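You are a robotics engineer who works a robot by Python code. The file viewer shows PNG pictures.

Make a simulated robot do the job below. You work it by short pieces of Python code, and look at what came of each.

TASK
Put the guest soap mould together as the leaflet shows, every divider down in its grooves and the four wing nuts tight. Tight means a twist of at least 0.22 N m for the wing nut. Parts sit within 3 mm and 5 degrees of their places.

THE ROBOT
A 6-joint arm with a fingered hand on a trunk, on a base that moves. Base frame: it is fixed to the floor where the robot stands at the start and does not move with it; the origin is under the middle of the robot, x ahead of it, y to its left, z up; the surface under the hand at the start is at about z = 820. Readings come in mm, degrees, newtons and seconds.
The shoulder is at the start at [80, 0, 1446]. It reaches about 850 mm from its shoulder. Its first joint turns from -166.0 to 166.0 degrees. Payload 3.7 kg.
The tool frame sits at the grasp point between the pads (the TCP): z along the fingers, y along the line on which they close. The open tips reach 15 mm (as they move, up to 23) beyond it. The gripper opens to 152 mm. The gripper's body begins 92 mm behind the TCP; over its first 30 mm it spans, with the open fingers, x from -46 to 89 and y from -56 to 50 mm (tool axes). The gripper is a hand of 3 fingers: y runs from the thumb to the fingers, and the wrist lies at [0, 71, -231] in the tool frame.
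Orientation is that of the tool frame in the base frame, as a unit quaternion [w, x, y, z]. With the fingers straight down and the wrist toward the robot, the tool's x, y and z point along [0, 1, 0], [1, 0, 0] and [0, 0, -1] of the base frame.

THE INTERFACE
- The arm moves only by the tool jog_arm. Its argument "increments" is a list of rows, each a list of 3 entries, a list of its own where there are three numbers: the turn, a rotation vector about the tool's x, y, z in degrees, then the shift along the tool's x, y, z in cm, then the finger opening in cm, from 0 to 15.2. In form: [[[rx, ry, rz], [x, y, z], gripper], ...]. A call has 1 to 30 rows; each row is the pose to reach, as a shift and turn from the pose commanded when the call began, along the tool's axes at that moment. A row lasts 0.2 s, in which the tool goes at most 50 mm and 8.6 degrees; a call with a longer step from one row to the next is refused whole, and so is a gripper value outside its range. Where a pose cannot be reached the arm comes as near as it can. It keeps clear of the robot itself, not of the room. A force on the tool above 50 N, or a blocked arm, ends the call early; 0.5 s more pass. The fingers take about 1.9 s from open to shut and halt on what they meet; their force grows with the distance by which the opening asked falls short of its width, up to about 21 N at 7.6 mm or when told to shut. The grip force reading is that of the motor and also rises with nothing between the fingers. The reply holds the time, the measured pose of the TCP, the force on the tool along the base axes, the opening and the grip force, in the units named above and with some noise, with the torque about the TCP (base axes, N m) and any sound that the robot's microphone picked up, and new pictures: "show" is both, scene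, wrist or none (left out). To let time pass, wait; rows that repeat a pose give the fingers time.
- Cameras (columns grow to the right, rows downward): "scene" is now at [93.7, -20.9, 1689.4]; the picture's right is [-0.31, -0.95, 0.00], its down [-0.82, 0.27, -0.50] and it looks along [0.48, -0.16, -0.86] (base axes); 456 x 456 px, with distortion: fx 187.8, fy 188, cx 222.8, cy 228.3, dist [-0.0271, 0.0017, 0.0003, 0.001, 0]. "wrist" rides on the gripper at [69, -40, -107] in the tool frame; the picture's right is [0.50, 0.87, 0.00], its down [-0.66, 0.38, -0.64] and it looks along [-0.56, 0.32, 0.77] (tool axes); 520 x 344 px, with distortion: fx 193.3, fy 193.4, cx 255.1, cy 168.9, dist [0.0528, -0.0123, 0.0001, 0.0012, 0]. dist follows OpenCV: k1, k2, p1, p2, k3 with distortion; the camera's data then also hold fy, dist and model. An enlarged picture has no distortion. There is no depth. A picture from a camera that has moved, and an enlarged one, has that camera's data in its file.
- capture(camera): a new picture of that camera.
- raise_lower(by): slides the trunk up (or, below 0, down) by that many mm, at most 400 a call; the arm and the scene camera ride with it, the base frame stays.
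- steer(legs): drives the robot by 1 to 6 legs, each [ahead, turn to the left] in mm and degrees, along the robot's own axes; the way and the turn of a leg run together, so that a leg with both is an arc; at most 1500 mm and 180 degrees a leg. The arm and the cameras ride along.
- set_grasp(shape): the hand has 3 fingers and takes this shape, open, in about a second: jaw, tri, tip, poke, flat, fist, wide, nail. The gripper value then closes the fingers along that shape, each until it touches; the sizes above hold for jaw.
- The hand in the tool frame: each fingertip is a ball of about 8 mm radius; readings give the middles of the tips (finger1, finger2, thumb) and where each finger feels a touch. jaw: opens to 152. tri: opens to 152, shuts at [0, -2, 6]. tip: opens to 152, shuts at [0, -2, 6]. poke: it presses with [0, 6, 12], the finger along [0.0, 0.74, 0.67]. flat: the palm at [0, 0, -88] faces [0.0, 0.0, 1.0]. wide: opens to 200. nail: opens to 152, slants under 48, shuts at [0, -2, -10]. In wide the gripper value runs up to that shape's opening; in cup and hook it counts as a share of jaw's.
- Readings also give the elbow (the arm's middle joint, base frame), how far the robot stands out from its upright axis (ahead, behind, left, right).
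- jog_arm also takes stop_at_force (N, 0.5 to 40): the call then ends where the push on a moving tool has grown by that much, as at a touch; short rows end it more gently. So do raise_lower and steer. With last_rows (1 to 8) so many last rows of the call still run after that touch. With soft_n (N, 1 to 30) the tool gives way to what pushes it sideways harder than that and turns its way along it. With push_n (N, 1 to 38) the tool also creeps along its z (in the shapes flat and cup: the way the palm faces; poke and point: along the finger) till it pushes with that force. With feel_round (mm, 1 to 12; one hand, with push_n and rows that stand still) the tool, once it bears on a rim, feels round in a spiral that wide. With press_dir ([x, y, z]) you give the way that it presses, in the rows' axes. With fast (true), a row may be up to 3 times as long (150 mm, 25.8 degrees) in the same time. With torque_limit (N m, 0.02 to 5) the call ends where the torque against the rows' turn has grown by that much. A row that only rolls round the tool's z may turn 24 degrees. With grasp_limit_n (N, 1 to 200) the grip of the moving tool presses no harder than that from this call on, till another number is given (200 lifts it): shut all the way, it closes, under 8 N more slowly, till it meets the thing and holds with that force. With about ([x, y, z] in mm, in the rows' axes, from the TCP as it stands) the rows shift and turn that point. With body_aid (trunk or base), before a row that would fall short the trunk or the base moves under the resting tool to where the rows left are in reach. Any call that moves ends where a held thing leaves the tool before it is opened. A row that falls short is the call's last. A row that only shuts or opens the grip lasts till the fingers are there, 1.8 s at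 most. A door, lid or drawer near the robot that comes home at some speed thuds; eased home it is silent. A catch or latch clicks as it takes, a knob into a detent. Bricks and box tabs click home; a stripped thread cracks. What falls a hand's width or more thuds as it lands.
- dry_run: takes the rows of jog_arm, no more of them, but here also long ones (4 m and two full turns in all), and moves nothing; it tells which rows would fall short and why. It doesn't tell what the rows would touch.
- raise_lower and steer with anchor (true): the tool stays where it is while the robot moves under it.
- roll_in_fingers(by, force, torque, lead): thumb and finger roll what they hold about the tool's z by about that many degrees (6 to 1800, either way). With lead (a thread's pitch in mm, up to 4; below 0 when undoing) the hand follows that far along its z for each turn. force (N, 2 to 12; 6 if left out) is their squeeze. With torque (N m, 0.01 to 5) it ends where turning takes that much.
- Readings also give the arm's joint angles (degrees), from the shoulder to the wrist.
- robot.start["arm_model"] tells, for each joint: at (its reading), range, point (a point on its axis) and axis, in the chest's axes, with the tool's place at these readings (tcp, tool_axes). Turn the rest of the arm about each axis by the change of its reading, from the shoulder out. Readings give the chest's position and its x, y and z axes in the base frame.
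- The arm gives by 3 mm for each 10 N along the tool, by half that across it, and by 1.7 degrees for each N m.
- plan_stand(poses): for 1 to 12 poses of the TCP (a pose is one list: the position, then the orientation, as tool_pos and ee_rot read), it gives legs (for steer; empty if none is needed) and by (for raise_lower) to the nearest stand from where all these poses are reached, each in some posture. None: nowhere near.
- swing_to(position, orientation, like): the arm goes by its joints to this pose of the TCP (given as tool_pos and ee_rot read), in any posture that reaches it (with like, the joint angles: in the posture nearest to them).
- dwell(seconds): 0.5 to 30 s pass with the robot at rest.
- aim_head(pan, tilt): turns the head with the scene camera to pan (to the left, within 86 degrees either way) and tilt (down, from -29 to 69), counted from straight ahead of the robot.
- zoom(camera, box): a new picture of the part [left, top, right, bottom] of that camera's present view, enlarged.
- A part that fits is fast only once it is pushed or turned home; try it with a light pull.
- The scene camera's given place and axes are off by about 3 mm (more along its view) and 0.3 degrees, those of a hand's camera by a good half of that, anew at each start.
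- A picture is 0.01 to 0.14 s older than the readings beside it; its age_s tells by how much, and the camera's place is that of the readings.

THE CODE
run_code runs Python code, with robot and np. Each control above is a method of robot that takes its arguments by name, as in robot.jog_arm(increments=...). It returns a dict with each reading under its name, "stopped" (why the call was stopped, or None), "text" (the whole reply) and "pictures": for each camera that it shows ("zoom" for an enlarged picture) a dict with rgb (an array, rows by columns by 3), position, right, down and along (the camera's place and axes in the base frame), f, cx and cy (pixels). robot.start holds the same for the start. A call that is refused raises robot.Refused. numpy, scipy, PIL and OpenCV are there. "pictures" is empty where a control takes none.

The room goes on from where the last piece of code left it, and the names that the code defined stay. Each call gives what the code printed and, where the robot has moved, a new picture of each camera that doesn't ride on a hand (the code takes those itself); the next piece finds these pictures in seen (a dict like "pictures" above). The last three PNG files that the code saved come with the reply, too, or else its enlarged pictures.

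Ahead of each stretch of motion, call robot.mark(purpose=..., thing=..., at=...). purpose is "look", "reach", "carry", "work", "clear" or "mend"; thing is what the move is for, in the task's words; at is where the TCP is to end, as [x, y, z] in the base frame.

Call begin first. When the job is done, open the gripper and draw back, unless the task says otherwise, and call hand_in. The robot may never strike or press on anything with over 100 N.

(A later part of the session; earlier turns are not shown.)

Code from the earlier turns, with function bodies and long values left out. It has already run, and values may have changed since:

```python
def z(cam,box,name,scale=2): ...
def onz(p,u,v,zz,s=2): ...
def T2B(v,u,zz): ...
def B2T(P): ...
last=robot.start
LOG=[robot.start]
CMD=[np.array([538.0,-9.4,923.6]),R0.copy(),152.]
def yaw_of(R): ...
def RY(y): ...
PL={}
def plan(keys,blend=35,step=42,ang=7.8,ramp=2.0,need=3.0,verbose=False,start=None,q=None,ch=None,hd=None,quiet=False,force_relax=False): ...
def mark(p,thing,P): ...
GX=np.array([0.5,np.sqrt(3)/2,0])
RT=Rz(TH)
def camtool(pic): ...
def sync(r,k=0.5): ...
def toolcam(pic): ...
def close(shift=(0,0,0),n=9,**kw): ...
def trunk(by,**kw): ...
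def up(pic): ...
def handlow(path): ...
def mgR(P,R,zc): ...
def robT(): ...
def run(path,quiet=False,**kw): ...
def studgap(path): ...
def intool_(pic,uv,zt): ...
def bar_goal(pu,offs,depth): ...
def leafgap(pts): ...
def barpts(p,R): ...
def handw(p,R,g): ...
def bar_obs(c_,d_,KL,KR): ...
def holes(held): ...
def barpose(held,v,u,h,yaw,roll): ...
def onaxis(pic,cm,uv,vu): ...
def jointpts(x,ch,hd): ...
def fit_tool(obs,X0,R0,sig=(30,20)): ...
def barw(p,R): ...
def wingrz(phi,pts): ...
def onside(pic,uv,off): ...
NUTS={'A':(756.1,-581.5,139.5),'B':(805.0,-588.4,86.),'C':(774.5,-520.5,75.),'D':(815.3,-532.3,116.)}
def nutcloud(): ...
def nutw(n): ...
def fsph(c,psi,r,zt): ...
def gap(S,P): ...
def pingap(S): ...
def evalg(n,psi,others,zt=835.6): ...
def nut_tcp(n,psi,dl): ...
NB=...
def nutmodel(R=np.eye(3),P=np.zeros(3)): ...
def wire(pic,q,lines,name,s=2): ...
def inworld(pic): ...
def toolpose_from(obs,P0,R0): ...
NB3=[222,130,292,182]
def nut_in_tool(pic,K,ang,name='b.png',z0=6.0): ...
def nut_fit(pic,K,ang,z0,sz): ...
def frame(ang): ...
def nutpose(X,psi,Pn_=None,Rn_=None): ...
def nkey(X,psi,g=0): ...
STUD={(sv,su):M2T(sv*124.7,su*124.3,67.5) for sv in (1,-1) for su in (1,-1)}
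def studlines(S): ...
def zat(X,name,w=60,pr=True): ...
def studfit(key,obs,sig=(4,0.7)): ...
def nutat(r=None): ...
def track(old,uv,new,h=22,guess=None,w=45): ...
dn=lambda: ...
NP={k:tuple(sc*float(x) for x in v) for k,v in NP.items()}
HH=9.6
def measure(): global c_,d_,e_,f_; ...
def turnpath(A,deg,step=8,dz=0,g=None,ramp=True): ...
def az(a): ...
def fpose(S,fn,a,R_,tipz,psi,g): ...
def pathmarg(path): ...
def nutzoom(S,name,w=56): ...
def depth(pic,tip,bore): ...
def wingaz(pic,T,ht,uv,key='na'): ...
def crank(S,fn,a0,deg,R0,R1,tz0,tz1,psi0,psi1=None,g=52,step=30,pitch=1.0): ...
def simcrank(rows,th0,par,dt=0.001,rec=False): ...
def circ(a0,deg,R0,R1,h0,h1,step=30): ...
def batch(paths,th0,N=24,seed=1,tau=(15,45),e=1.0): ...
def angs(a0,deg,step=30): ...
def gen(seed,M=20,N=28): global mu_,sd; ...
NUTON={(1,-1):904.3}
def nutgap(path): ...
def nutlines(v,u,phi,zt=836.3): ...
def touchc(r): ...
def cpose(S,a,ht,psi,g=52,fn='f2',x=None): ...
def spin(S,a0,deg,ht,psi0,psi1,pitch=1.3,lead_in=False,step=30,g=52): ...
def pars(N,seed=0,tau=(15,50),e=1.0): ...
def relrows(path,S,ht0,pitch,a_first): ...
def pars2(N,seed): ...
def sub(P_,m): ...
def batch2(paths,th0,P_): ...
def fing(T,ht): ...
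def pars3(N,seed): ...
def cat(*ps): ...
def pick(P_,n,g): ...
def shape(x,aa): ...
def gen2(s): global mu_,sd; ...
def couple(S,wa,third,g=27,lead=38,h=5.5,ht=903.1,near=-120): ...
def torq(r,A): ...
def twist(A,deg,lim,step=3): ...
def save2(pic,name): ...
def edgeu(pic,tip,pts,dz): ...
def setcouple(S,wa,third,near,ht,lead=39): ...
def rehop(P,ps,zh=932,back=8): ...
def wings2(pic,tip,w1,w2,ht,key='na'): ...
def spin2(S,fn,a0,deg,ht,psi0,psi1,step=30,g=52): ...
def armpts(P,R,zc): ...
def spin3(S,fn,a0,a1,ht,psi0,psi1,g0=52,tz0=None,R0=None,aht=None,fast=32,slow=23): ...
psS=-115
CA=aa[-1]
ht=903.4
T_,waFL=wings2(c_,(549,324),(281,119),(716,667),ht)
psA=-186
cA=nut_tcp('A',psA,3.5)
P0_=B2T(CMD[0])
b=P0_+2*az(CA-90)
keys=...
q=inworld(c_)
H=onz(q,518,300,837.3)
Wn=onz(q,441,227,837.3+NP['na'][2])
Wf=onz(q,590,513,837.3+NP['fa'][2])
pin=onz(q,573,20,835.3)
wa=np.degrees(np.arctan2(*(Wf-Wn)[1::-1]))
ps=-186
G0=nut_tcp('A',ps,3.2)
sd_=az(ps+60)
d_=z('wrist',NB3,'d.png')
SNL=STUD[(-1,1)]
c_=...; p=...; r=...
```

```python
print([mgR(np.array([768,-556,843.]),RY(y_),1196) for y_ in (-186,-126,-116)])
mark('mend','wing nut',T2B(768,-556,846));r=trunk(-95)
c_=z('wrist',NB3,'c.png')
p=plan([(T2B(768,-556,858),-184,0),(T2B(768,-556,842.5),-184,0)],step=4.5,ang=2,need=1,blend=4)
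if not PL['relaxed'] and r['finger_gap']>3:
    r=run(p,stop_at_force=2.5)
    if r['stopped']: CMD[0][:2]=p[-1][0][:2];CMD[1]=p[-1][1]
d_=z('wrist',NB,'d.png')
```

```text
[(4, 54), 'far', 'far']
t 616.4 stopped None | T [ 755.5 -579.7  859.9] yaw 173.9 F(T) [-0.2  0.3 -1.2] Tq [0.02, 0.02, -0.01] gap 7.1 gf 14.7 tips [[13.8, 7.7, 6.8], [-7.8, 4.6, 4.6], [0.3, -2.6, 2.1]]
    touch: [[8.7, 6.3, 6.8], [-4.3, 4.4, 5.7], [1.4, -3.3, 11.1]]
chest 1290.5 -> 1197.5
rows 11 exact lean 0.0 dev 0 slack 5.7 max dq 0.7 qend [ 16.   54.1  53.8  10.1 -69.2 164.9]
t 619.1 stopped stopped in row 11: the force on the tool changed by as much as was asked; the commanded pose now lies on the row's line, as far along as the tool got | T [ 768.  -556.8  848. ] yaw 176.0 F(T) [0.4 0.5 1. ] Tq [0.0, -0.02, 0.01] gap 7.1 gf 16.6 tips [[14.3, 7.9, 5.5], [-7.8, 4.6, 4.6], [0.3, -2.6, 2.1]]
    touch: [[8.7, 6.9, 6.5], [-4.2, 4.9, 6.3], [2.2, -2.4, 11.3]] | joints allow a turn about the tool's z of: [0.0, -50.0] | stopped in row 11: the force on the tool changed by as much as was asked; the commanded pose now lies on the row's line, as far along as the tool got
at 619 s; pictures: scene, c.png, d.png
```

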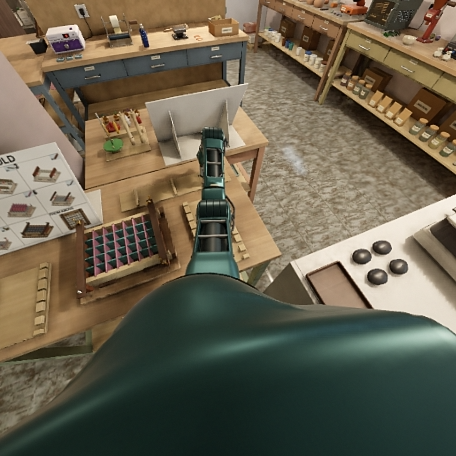

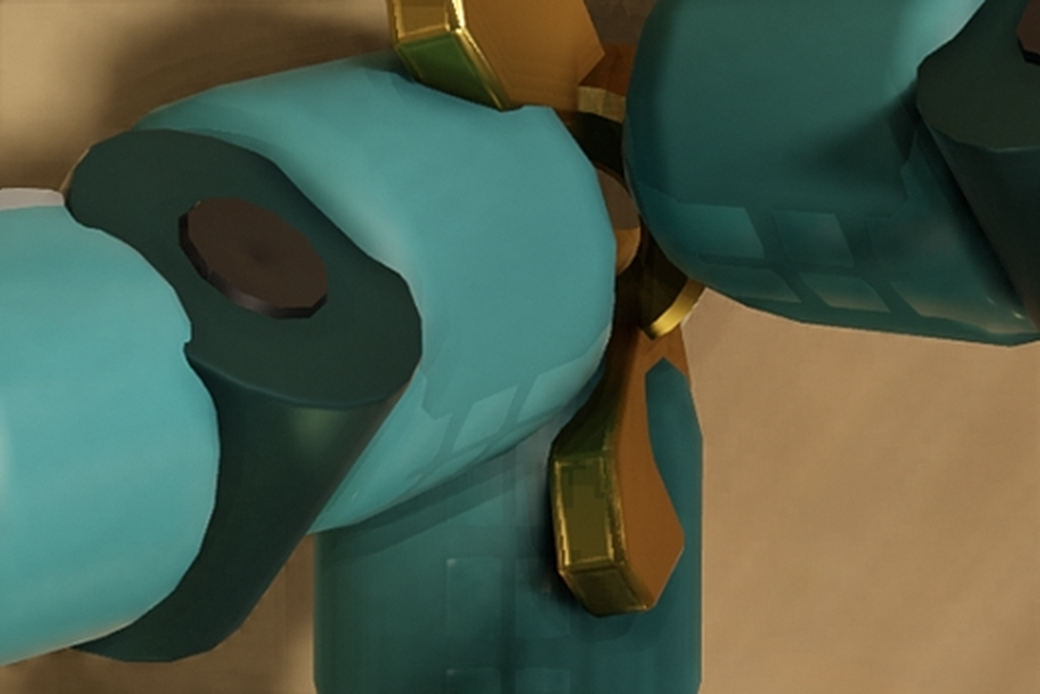

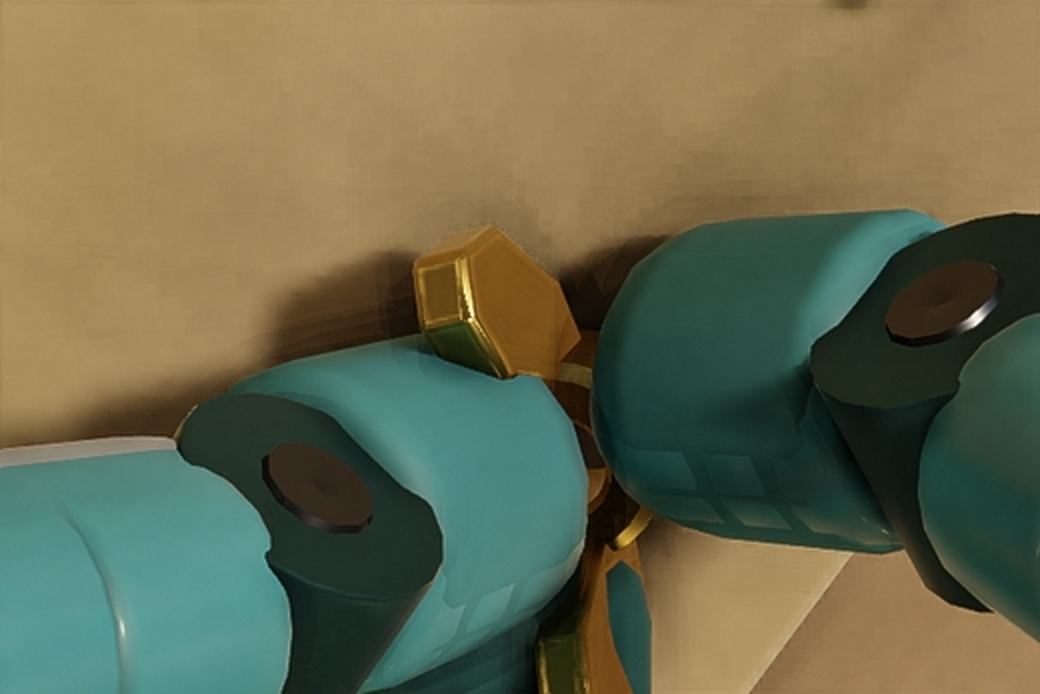

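```python
mark('mend','wing nut',CMD[0]);r=run([(CMD[0]+[0,0,-0.5],CMD[1].copy(),g_) for g_ in (12,20,28,34,34)])
w_=robot.capture(camera='wrist');print(B2T(camtool(w_['pictures']['wrist'])[0]),B2T(CMD[0]))
d_=z('wrist',[205,110,310,185],'d.png')
```

```text
t 621.0 stopped None | T [ 768.1 -556.1  847.3] yaw 176.0 F(T) [0.5 0.2 0.3] Tq [-0.02, -0.01, 0.01] gap 34.5 gf 0.0 tips [[21.1, 13.7, 6.0], [-22.1, 12.3, 5.8], [0.3, -25.2, 5.6]]
    mean force: [-0.01, 0.01, -0.2] | joints allow a turn about the tool's z of: [0.0, -50.0]
[ 768.7 -555.3  847.4] [ 768.  -556.   847.5]
at 621 s; pictures: scene, d.png
```

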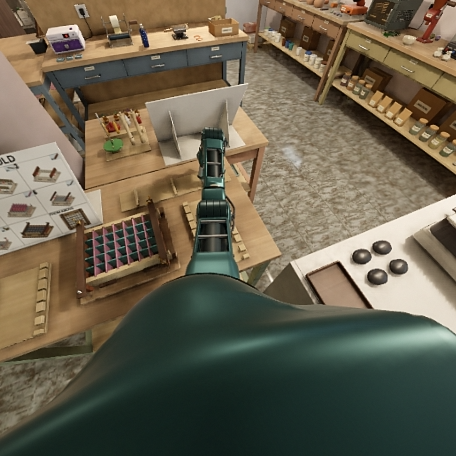

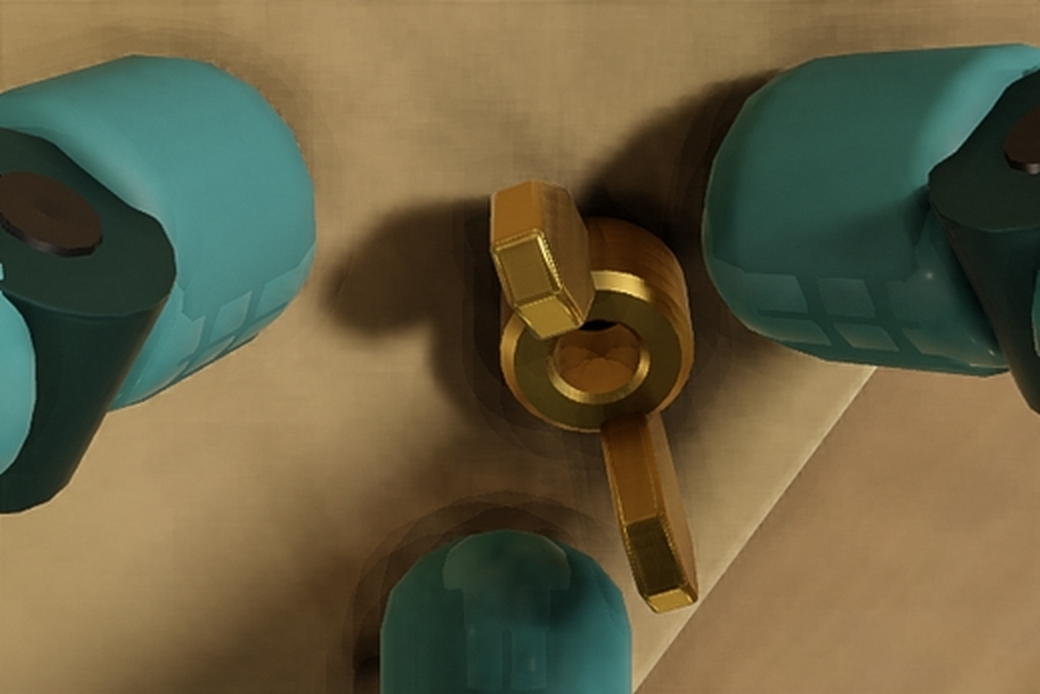

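```python
q=inworld(d_)
H=onz(q,598,360,837.3);Wn=onz(q,537,300,837.3+NP['na'][2]);Wf=onz(q,665,590,837.3+NP['fa'][2])
wa=np.degrees(np.arctan2(*(Wf-Wn)[1::-1]));print('hub',H,'mid',(Wn+Wf)/2,'az',wa);NUTS['A']=(H[0],H[1],wa)
for ps in (-132,-136,-140,-144):
    c=nut_tcp('A',ps,3.5);print(ps,evalg('A',ps,[]),[mgR(np.r_[c,zz],RY(ps),zc) for zz,zc in ((875,1197),(890,1197),(843,1165),(843,1150))])
```

```text
hub [ 761.2 -559.5  837.3] mid [ 761.1 -559.3  849.1] az 137.36306703171124
-132 ('th', 1, (2.5, 22.5, np.float64(4.2), np.float64(1233.8), np.float64(4.3))) [(12, 31), (14, 33), (12, 31), (14, 33)]
-136 ('th', -3, (2.5, 22.5, np.float64(3.3), np.float64(1233.0), np.float64(2.9))) [(17, 36), (19, 38), (17, 36), (19, 38)]
-140 ('th', -7, (3.5, 20.5, np.float64(2.0), np.float64(1233.6), np.float64(2.7))) [(21, 40), (23, 42), (21, 40), (23, 42)]
-144 ('th', -11, (3.5, 21.5, np.float64(1.4), np.float64(1232.3), np.float64(1.7))) [(24, 43), (26, 45), (24, 43), (26, 45)]
at 621 s; pictures: none, as the robot has not moved
```

```python
ps=-135;G0=nut_tcp('A',ps,2.8);m=mgR(np.r_[G0,843],RY(ps),1197);print(m)
P0_=B2T(CMD[0])
p=plan([(T2B(P0_[0]-1,P0_[1]-1,871),-182,34),(T2B(G0[0],G0[1],871),ps,31)],step=10,blend=6,need=2)
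print([(B2T(x[0]).round().tolist(),round(yaw_of(x[1]))) for x in p])
if not PL['relaxed']:
    mark('mend','wing nut',T2B(G0[0],G0[1],843));r=run(p)
    w_=robot.capture(camera='wrist');r2=dict(last);r2['pictures']=w_['pictures'];sync(r2,0.75)
    c_=z('wrist',NB,'c.png')
```

```text
(8, 27)
rows 10 exact lean 0.0 dev 0 slack 5.1 max dq 8.4 qend [ 21.2  65.9  34.2  37.1 -84.7 112.6]
[([768.0, -556.0, 850.0], 176), ([768.0, -556.0, 857.0], 177), ([767.0, -557.0, 867.0], 179), ([766.0, -558.0, 870.0], -174), ([764.0, -559.0, 871.0], -166), ([763.0, -559.0, 871.0], -158), ([762.0, -560.0, 871.0], -150), ([760.0, -561.0, 871.0], -143), ([759.0, -561.0, 871.0], -137), ([759.0, -561.0, 871.0], -135)]
t 623.4 stopped None | T [ 758.3 -560.6  870.8] yaw -134.7 F(T) [-0.6  0.2 -0.6] Tq [-0.01, -0.0, 0.01] gap 32.4 gf 0.0 tips [[20.2, 11.9, 6.2], [-20.4, 11.8, 6.4], [0.0, -24.2, 6.4]]
    joints allow a turn about the tool's z of: [50.0, -10.0]
sync [array([ 758.3, -560.6,  870.8]), array([ 758.8, -560.2,  870.5])] err [-0.6  1.  -0.3] [-0.24, -0.26, 0.29]
at 623 s; pictures: scene, c.png
```

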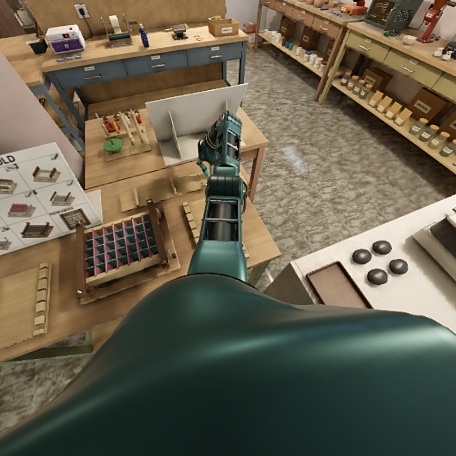

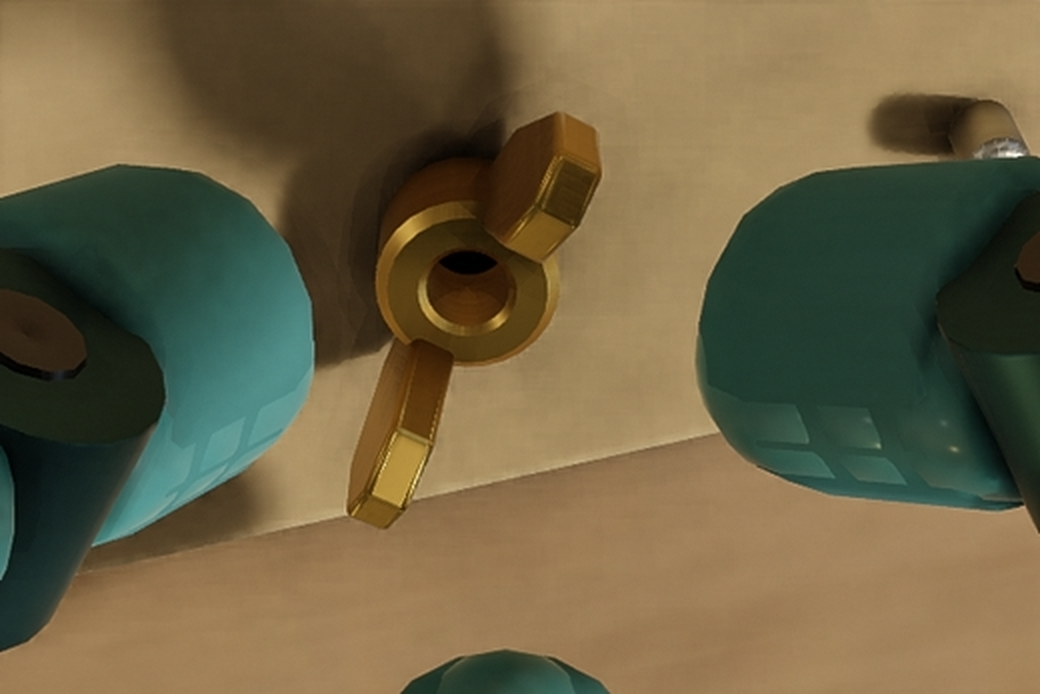

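```python
q=inworld(c_);H=onz(q,467,290,837.3);print(H);NUTS['A']=(H[0],H[1],wa);G0=nut_tcp('A',ps,2.8)
p=plan([(T2B(G0[0],G0[1],863),ps,31),(T2B(G0[0],G0[1],842.8),ps,31)],step=5,ang=2,need=1,blend=4)
mark('reach','wing nut',p[-1][0]);r=run(p,stop_at_force=5)
sd_=az(ps+180);dz=0.4 if r['wrist_force'][2]>2 else -0.4
r=close(shift=(0.4*sd_[0],0.4*sd_[1],dz),n=9);d_=z('wrist',NB3,'d.png')
if r['finger_gap']>11:
    p=[(CMD[0]+[0,0,dz],CMD[1].copy(),0.) for dz in (1.5,5,10,14,16)];PL['slack']=0
    mark('carry','wing nut',T2B(SNL[0],SNL[1],914));r=run(p)
    c_=z('wrist',NB3,'c.png');print(touchc(last),touchc(LOG[-2]))
```

```text
[ 762.5 -559.2  837.3]
rows 8 exact lean 0.2 dev 0 slack 6.0 max dq 2.0 qend [ 21.1  66.8  26.   37.7 -78.9 108.2]
t 625.4 stopped None | T [ 759.2 -561.5  843.6] yaw -134.9 F(T) [0.5 0.  2.4] Tq [0.08, -0.0, 0.02] gap 32.4 gf 0.1 tips [[20.2, 11.9, 6.2], [-20.4, 11.8, 6.4], [0.0, -24.2, 6.4]]
    touch: [-, -, [0.7, -26.3, 14.8]] | joints allow a turn about the tool's z of: [50.0, 0.0]
t 627.3 stopped None | T [ 759.2 -562.8  842.3] yaw -134.9 F(T) [-0.1  0.7  3.7] Tq [0.02, 0.0, 0.0] gap 11.2 gf 21.1 tips [[8.0, 5.6, 4.9], [-10.9, 6.9, 6.3], [0.0, -14.1, 6.1]]
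    mean force: [0.69, 1.12, 3.38] | touch: [[3.8, 1.9, 3.4], [-7.9, 3.1, 5.9], [-1.5, -10.1, 6.9]] | joints allow a turn about the tool's z of: [50.0, 0.0]
[[8.849742261192855, 4.12820323027551, 4.9], [0.5255752861126268, -12.889676901250382, 6.3], [-12.210958193360584, 7.049999999999999, 6.1]]
t 628.8 stopped None | T [ 759.5 -561.8  858.4] yaw -134.9 F(T) [ 0.1 -0.1 -0.9] Tq [0.01, 0.01, 0.0] gap 11.3 gf 21.2 tips [[8.0, 5.6, 4.9], [-10.9, 6.9, 6.3], [0.0, -14.1, 6.1]]
    touch: [[4.6, 1.6, 3.7], [-8.1, 3.1, 6.3], [-1.1, -9.1, 6.4]] | joints allow a turn about the tool's z of: [50.0, 0.0]
[-2.53, -1.11, 7.55] [-3.41, -0.99, 7.71]
at 629 s; pictures: scene, d.png, c.png
```

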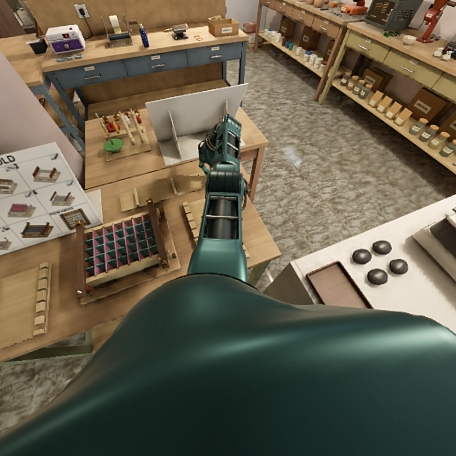

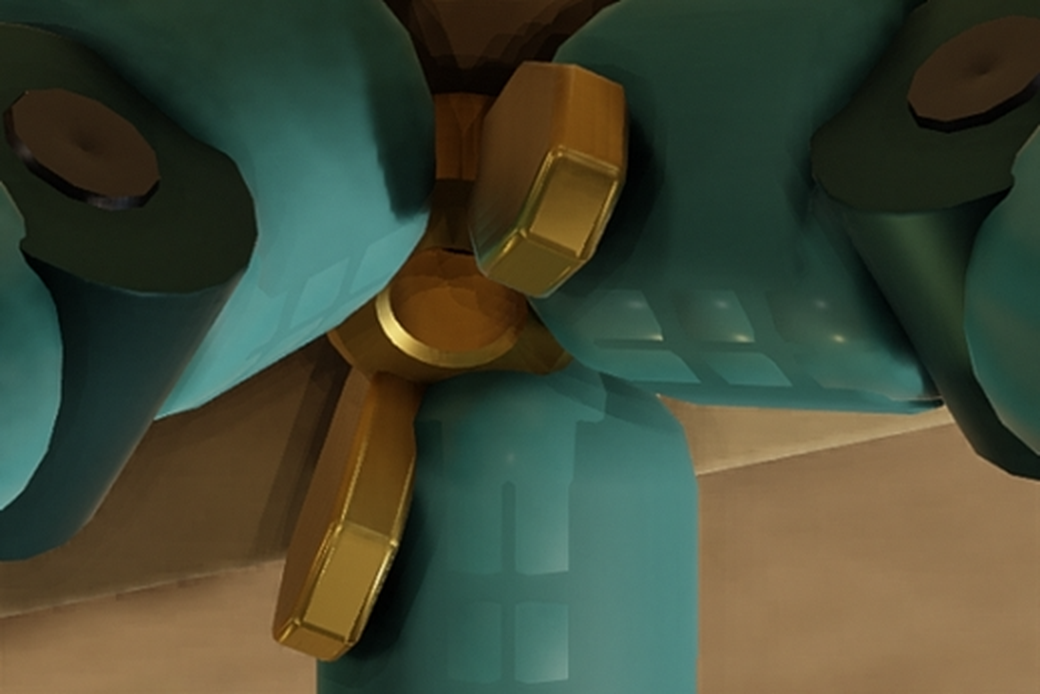

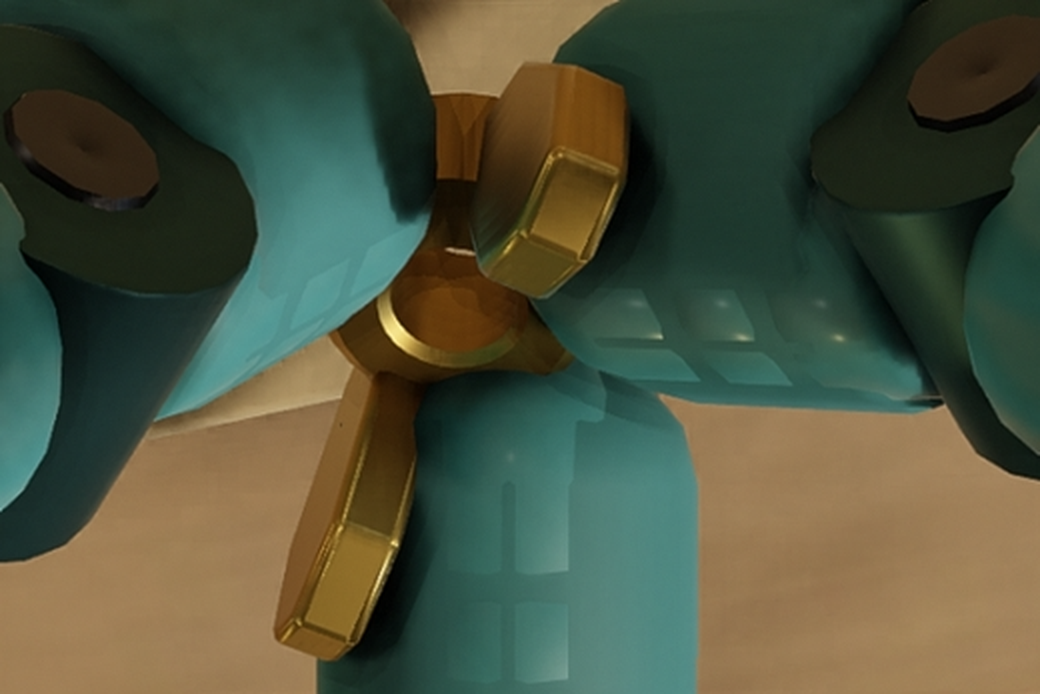

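```python
K={'c':(452,308),'no':(590,163),'na':(553,250),'ni':(513,288),'nl':(596,76),'fi':(368,533),'fa':(328,634),'fo':(307,650)}
Pn,Rn=nut_fit(c_,K,23,5.5,1.0)
via=np.array([640,-365,950.]);print([mgR(via,RY(-110),zc) for zc in (1289,1470)])
r=trunk(92)
p=plan([(T2B(*via),-110,0)],step=26,need=2);print(nutgap(p))
if not PL['relaxed']:
    r=run(p);r=trunk(1470-last['chest position'][2],anchor=True)
    w_=robot.capture(camera='wrist');r2=dict(last);r2['pictures']=w_['pictures'];sync(r2,0.8)
    c_=z('wrist',NB3,'c.png');print(touchc(last))
```

```text
in G [-2.35, -0.79, 6.53] rot about GX,GY,z [3.37, -3.8, 0.89] rms 1.04
[(1, 95), (27, 70)]
t 630.6 stopped None | T [ 760.7 -562.8  950.7] yaw -134.9 F(T) [-0.   1.2  0.1] Tq [0.05, -0.01, -0.01] gap 11.3 gf 20.7 tips [[8.0, 5.6, 4.9], [-10.9, 6.9, 6.3], [0.0, -14.1, 6.1]]
    touch: [[4.1, 1.8, 3.2], [-8.4, 3.4, 6.0], [-0.4, -8.6, 5.9]]
chest 1197.5 -> 1288.0
rows 11 relaxed lean 1.8 dev 13 slack 0.0 max dq 8.4 qend [   4.6   36.3   95.    43.2 -113.6  126.9]
[225, 210, 189, 164, 137, 111, 88, 71, 59, 53, 50]
at 631 s; pictures: scene
```

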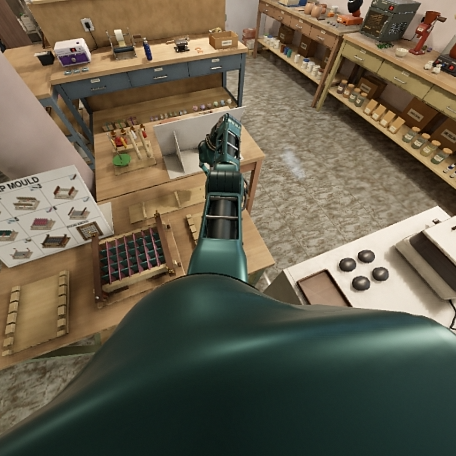

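```python
via=np.array([645,-385,950.]);print([mgR(via,RY(-128),zc) for zc in (1288,1470)])
p=plan([(T2B(*via),-128,0)],step=26,need=2);print(nutgap(p))
if not PL['relaxed']:
    r=run(p);r=trunk(1470-last['chest position'][2],anchor=True)
    w_=robot.capture(camera='wrist');r2=dict(last);r2['pictures']=w_['pictures'];sync(r2,0.8)
    c_=z('wrist',NB3,'c.png');print(touchc(last))
```

```text
[(7, 98), (35, 74)]
rows 11 exact lean 0.0 dev 0 slack 5.7 max dq 11.0 qend [   6.    34.6   98.7   36.  -107.3  138.2]
[225, 211, 188, 166, 145, 124, 105, 88, 73, 63, 61]
t 633.3 stopped None | T [ 644.3 -387.   950.6] yaw -128.3 F(T) [ 0.4 -0.1 -0.5] Tq [0.02, 0.03, -0.01] gap 11.1 gf 21.0 tips [[9.0, 4.2, 4.1], [-10.5, 6.1, 6.6], [0.0, -14.1, 6.1]]
    touch: [[3.7, 2.2, 4.2], [-8.0, 3.5, 5.7], [-0.5, -9.2, 6.1]] | joints allow a turn about the tool's z of: [40.0, -20.0]
t 636.7 stopped None | T [ 645.2 -386.5  950.1] yaw -128.3 F(T) [-1.4  0.4  0.2] Tq [-0.02, 0.02, -0.04] gap 11.5 gf 20.4 tips [[9.0, 4.2, 4.1], [-12.0, 6.8, 6.2], [-0.3, -12.8, 5.8]]
    touch: [[3.7, 3.1, 4.9], [-8.4, 2.2, 6.0], [-1.5, -9.4, 5.7]]
chest 1287.9 -> 1471.1
sync [array([ 645.2, -386.5,  950.1]), array([ 645.6, -385.6,  951.6])] err [ 0.4 -1.1  0.9] [0.05, 0.24, -0.32]
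[-2.61, -0.82, 7.56]
at 637 s; pictures: scene, c.png
```

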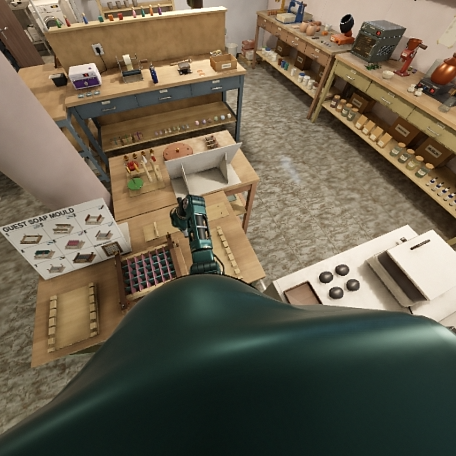

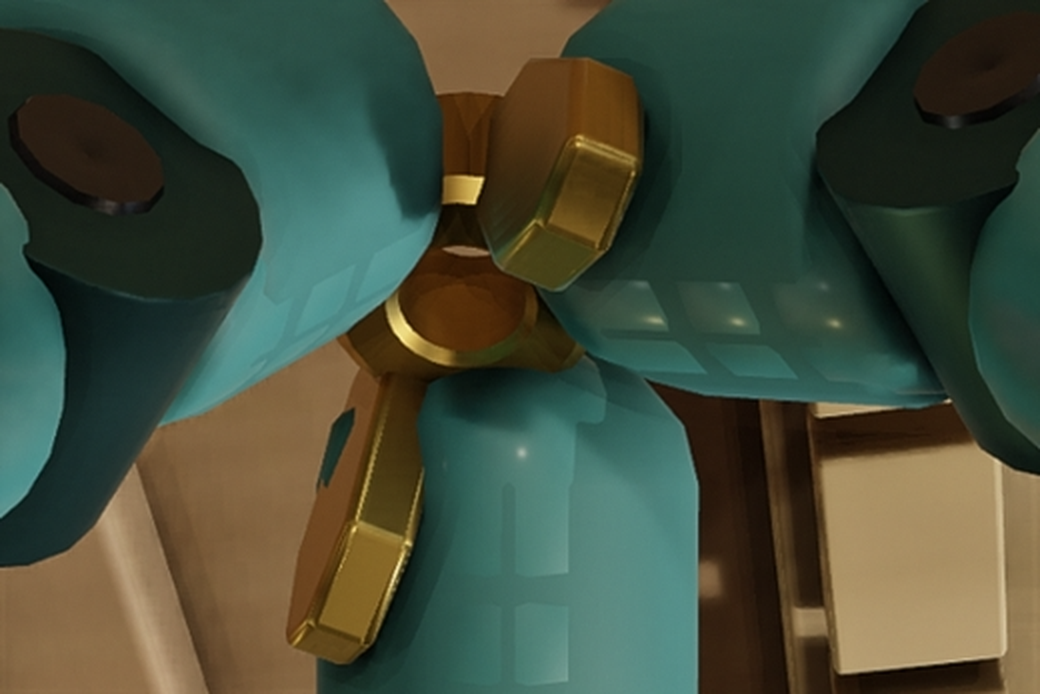

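```python
K={'c':(462,304),'no':(607,149),'na':(571,238),'ni':(530,280),'nl':(610,69),'fi':(381,533),'fa':(341,636),'fo':(320,654)}
Pn,Rn=nut_fit(c_,K,24,6.0,1.0)
psN=-48;k=nkey(SNL+[0,0,16],psN)
for ps in (-30,-48,-80,-112): P,R=nutpose(SNL+[0,0,-8],ps);print(ps,mgR(B2T(P),R,1471))
p=plan([(T2B(SNL[0]+14,SNL[1]-22,950),psN-5,0,k[3]),k],step=28,need=2);print(nutgap(p))
if not PL['relaxed'] and PL['lean']<7:
    r=run(p)
    w_=robot.capture(camera='wrist');r2=dict(last);r2['pictures']=w_['pictures'];sync(r2,0.85)
    c_=z('wrist',NB3,'c.png');g_=z('wrist',[232,108,282,146],'g.png');print(touchc(last))
```

```text
in G [-1.8, -0.67, 6.5] rot about GX,GY,z [2.05, -2.57, -0.04] rms 1.04
-30 (11, 61)
-48 (20, 69)
-80 (38, 81)
-112 (16, 90)
rows 17 exact lean 3.3 dev 0 slack 12.9 max dq 3.8 qend [-43.7  22.   75.2  41.7 -98.5  95.9]
[59, 53, 50, 56, 64, 70, 77, 80, 81, 87, 96, 82, 67, 47, 30, 20, 17]
t 640.6 stopped None | T [431.7 -45.8 937.4] yaw -48.1 F(T) [ 0.   0.  -0.5] Tq [0.02, 0.01, 0.0] gap 11.6 gf 21.0 tips [[8.5, 5.0, 5.0], [-11.1, 5.9, 6.7], [-0.3, -12.8, 5.8]]
    touch: [[4.0, 2.7, 5.3], [-8.2, 2.8, 6.1], [0.0, -8.8, 5.8]] | joints allow a turn about the tool's z of: [70.0, -30.0]
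sync [array([431.7, -45.8, 937.4]), array([433.4, -43.9, 938.4])] err [0.7 0.8 0.4] [0.18, -0.14, -0.01]
[-2.46, -1.04, 7.5]
at 641 s; pictures: scene, c.png, g.png
```

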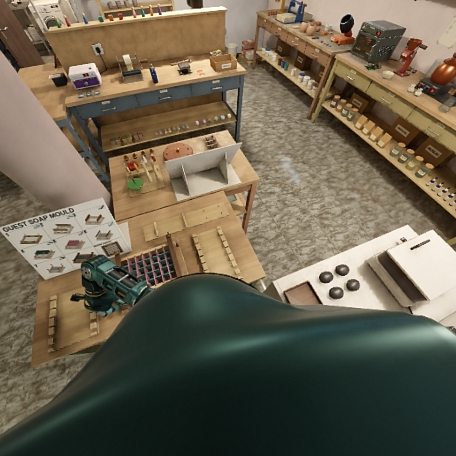

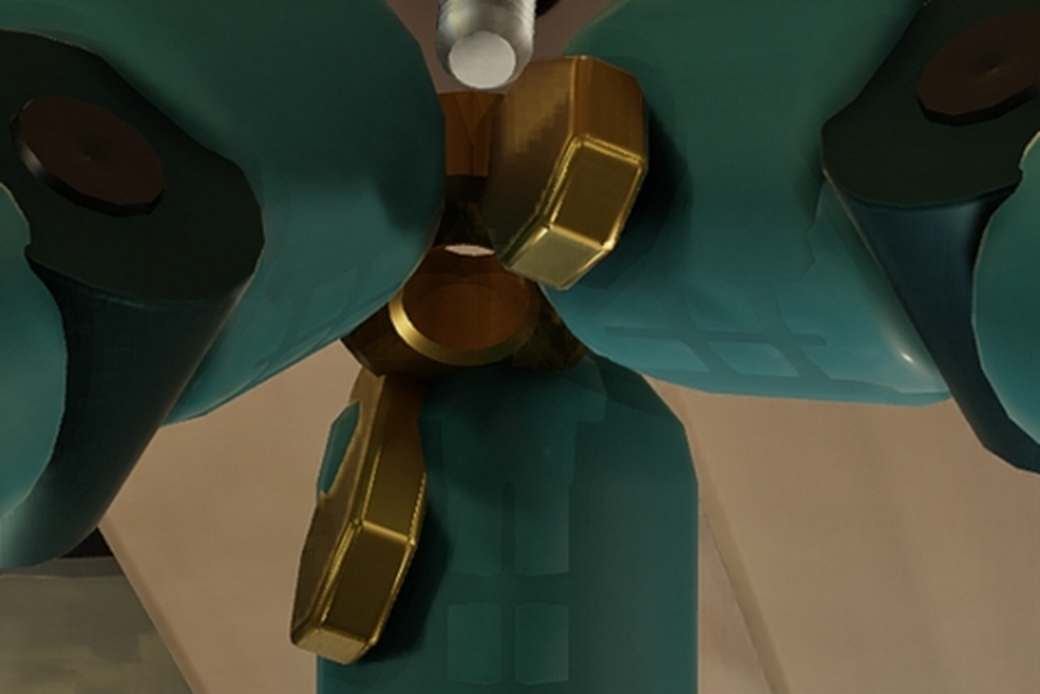

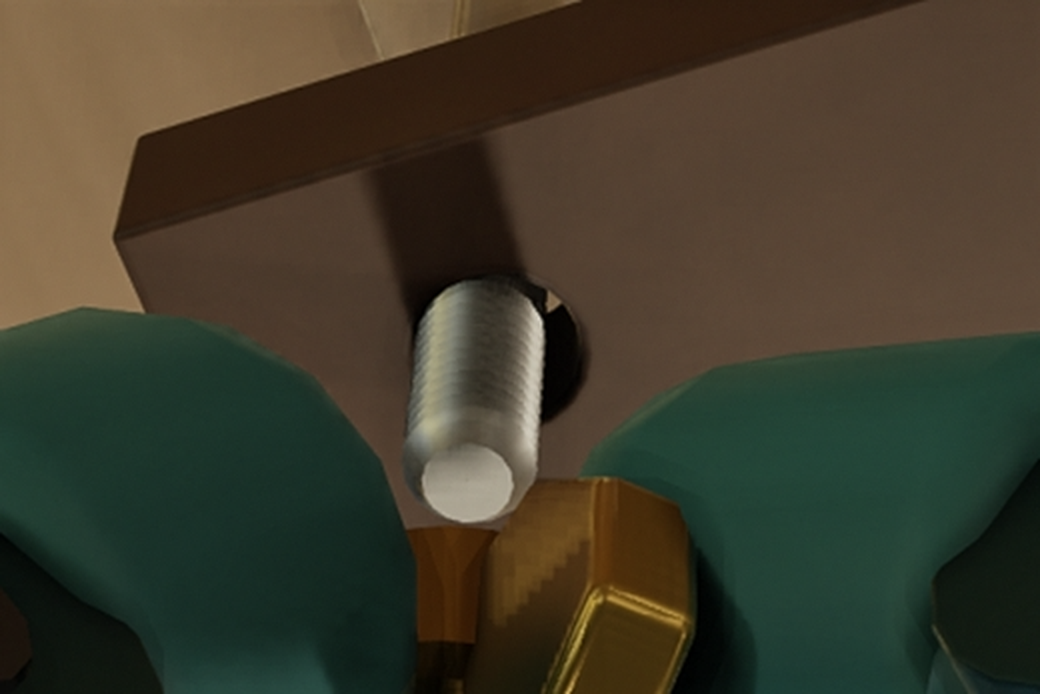

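```python
K={'c':(465,303),'no':(613,150),'na':(577,238),'ni':(535,280),'nl':(614,67),'fi':(386,532),'fa':(345,634),'fo':(324,653)}
Pn,Rn=nut_fit(c_,K,24,6.0,1.0)
S1=onz(inworld(g_),467,483,905.6);S2=onz(inworld(c_),481,60,905.6);SX=(S1+S2)/2
ub=B2T(CMD[0]+CMD[1]@(Pn-Rn[:,2]*HH));print(S1,S2,SNL,'underside',ub,'axis',(RT.T@CMD[1]@Rn[:,2]).round(3).tolist())
if np.linalg.norm((ub-SX)[:2])<4:
    p=plan([nkey(SX+[0,0,7],psN),nkey(SX+[0,0,-8.8],psN)],step=2.2,ang=1.5,need=1,blend=3)
    mark('carry','wing nut',nkey(SX+[0,0,-8],psN)[0]);r=run(p,stop_at_force=3)
    print('underside rel stud',(nutat()-SX).round(2).tolist())
    if r['stopped']: CMD[0][:2]=p[-1][0][:2];CMD[1]=p[-1][1]
    c_=z('wrist',NB3,'c.png');g_=z('wrist',[236,124,270,162],'g.png')
```

```text
in G [-1.65, -0.55, 6.51] rot about GX,GY,z [2.5, -2.08, 0.02] rms 1.11
[429.7 -46.1 905.6] [429.7 -46.1 905.6] [429.6 -45.8 905.5] underside [430.3 -45.  921.8] axis [0.004, -0.013, 1.0]
rows 14 exact lean 3.3 dev 0 slack 15.6 max dq 0.5 qend [-44.   22.3  69.6  40.7 -94.4  92.7]
t 643.3 stopped stopped in row 11: the force on the tool changed by as much as was asked; the commanded pose now lies on the row's line, as far along as the tool got | T [430.3 -45.9 922. ] yaw -48.1 F(T) [ 0.2 -0.3  0.3] Tq [0.03, -0.01, -0.01] gap 11.4 gf 21.1 tips [[7.1, 4.4, 4.5], [-10.5, 6.2, 5.1], [-0.1, -10.7, 4.5]]
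    touch: [[3.9, 3.0, 4.2], [-8.7, 4.0, 4.6], [-0.8, -7.8, 4.7]] | joints allow a turn about the tool's z of: [70.0, -40.0] | stopped in row 11: the force on the tool changed by as much as was asked; the commanded pose now lies on the row's line, as far along as the tool got
underside rel stud [-1.49, -0.1, 0.39]
at 643 s; pictures: scene, c.png, g.png
```

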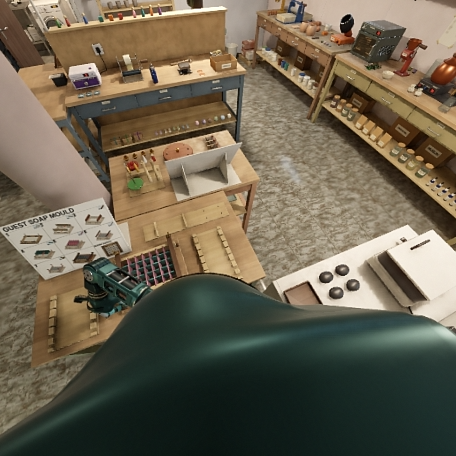

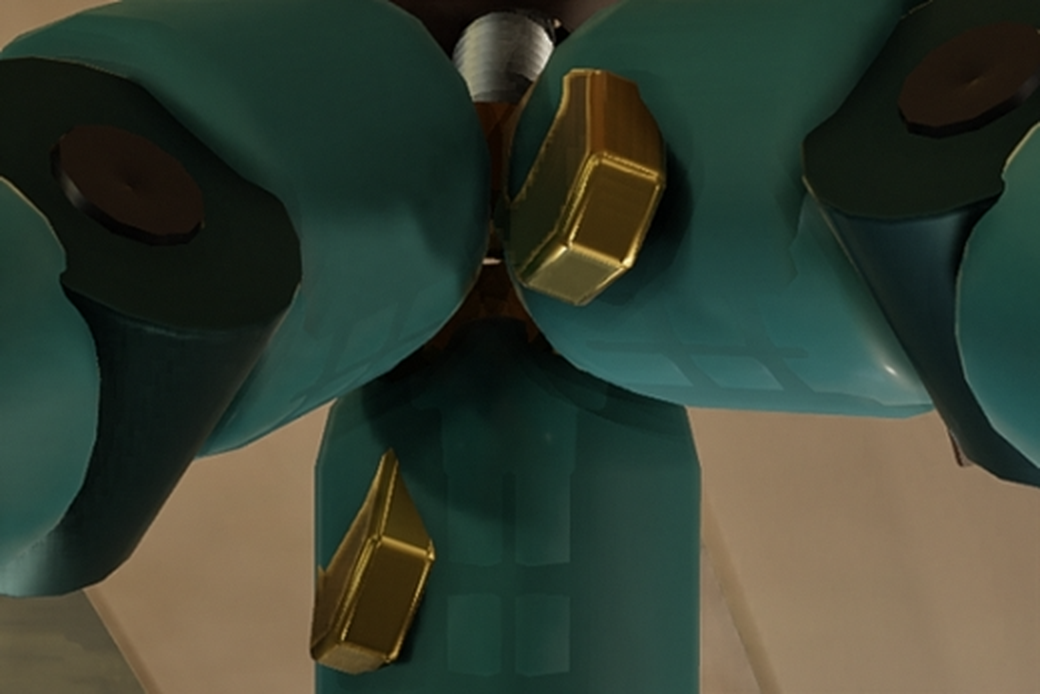

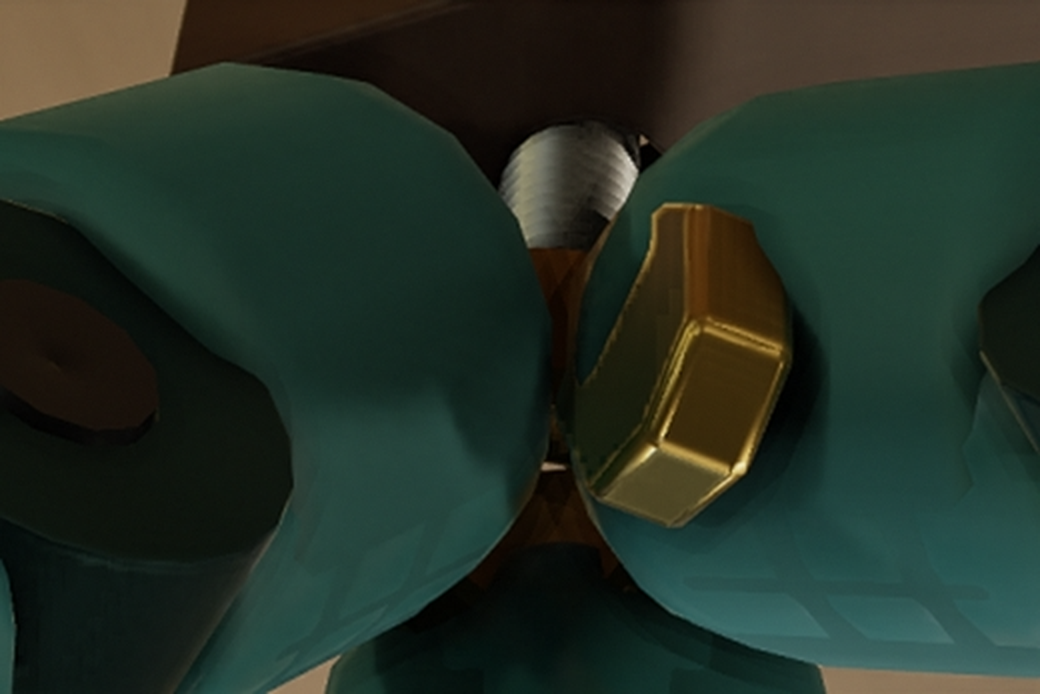

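```python
K2={'no':(627,168),'na':(600,255),'ni':(552,295),'nl':(622,78),'fi':(405,546),'fa':(363,648),'fo':(338,666)}
P2,R2_=nut_fit(c_,K2,24,5.7,1.0)
w_=robot.capture(camera='wrist');pc=B2T(camtool(w_['pictures']['wrist'])[0]);print(pc,B2T(last['tool_pos']),B2T(CMD[0]))
CMD[0][2]=(pc[2]+last['tool_pos'][2])/2
ub=B2T(CMD[0]+CMD[1]@(P2-R2_[:,2]*HH));print('underside - stud',(ub-SX).round(2).tolist(),'axis',(RT.T@CMD[1]@R2_[:,2]).round(3).tolist())
wire(g_,inworld(g_),studlines(SX),'g.png');wire(c_,toolcam(c_),nutmodel(R2_,P2),'c.png')
```

```text
in G [-1.54, -0.99, 6.26] rot about GX,GY,z [4.29, 2.27, -0.06] rms 1.70
[431. -45. 921.] [430.3 -45.9 922. ] [431.7 -45.9 922. ]
underside - stud [-0.62, 0.07, 0.2] axis [0.062, -0.053, 0.997]
at 643 s; pictures: g.png, c.png
```

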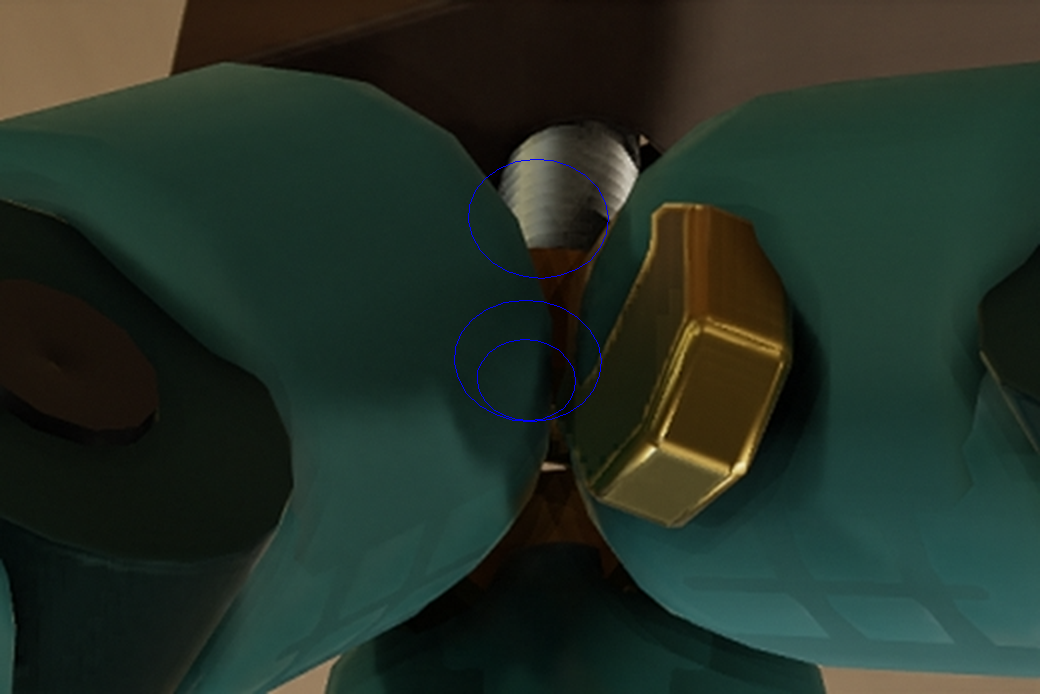

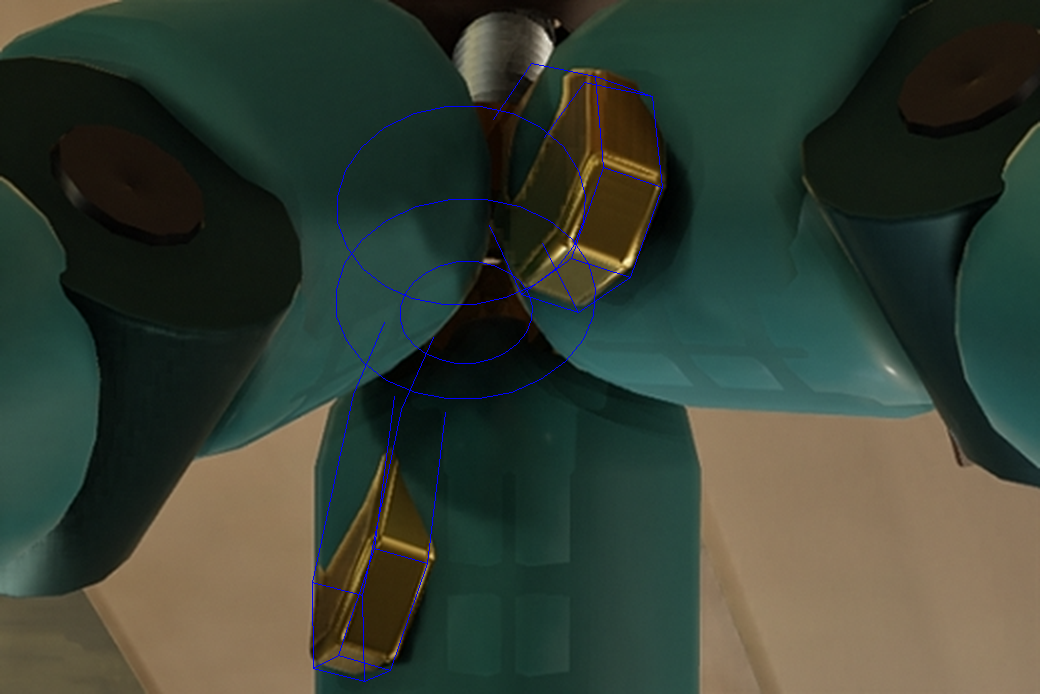

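```python
Pk=CMD[0]+0.6*(CMD[1]@np.array(GX));Rk=CMD[1].copy();PL['slack']=0
mark('carry','wing nut',Pk-[0,0,8]);r=run([(Pk,Rk,0.)]*9,push_n=3,press_dir=dn())
CMD[0][:2]=Pk[:2];CMD[1]=Rk
c_=z('wrist',NB3,'c.png');g_=z('wrist',[215,105,295,185],'g.png');print(touchc(last))
```

```text
t 645.6 stopped None | T [430.  -47.2 920.1] yaw -48.0 F(T) [-0.   0.4  2.6] Tq [0.01, 0.01, 0.01] gap 11.6 gf 21.1 tips [[8.3, 4.3, 3.2], [-10.5, 6.2, 5.1], [-0.1, -10.7, 4.5]]
    mean force: [-0.88, 0.18, 3.13] | touch: [[4.5, 2.9, 4.6], [-8.3, 4.0, 5.4], [-0.8, -7.6, 4.2]] | joints allow a turn about the tool's z of: [70.0, -50.0]
[-1.37, -1.78, 7.44]
at 646 s; pictures: scene, c.png, g.png
```

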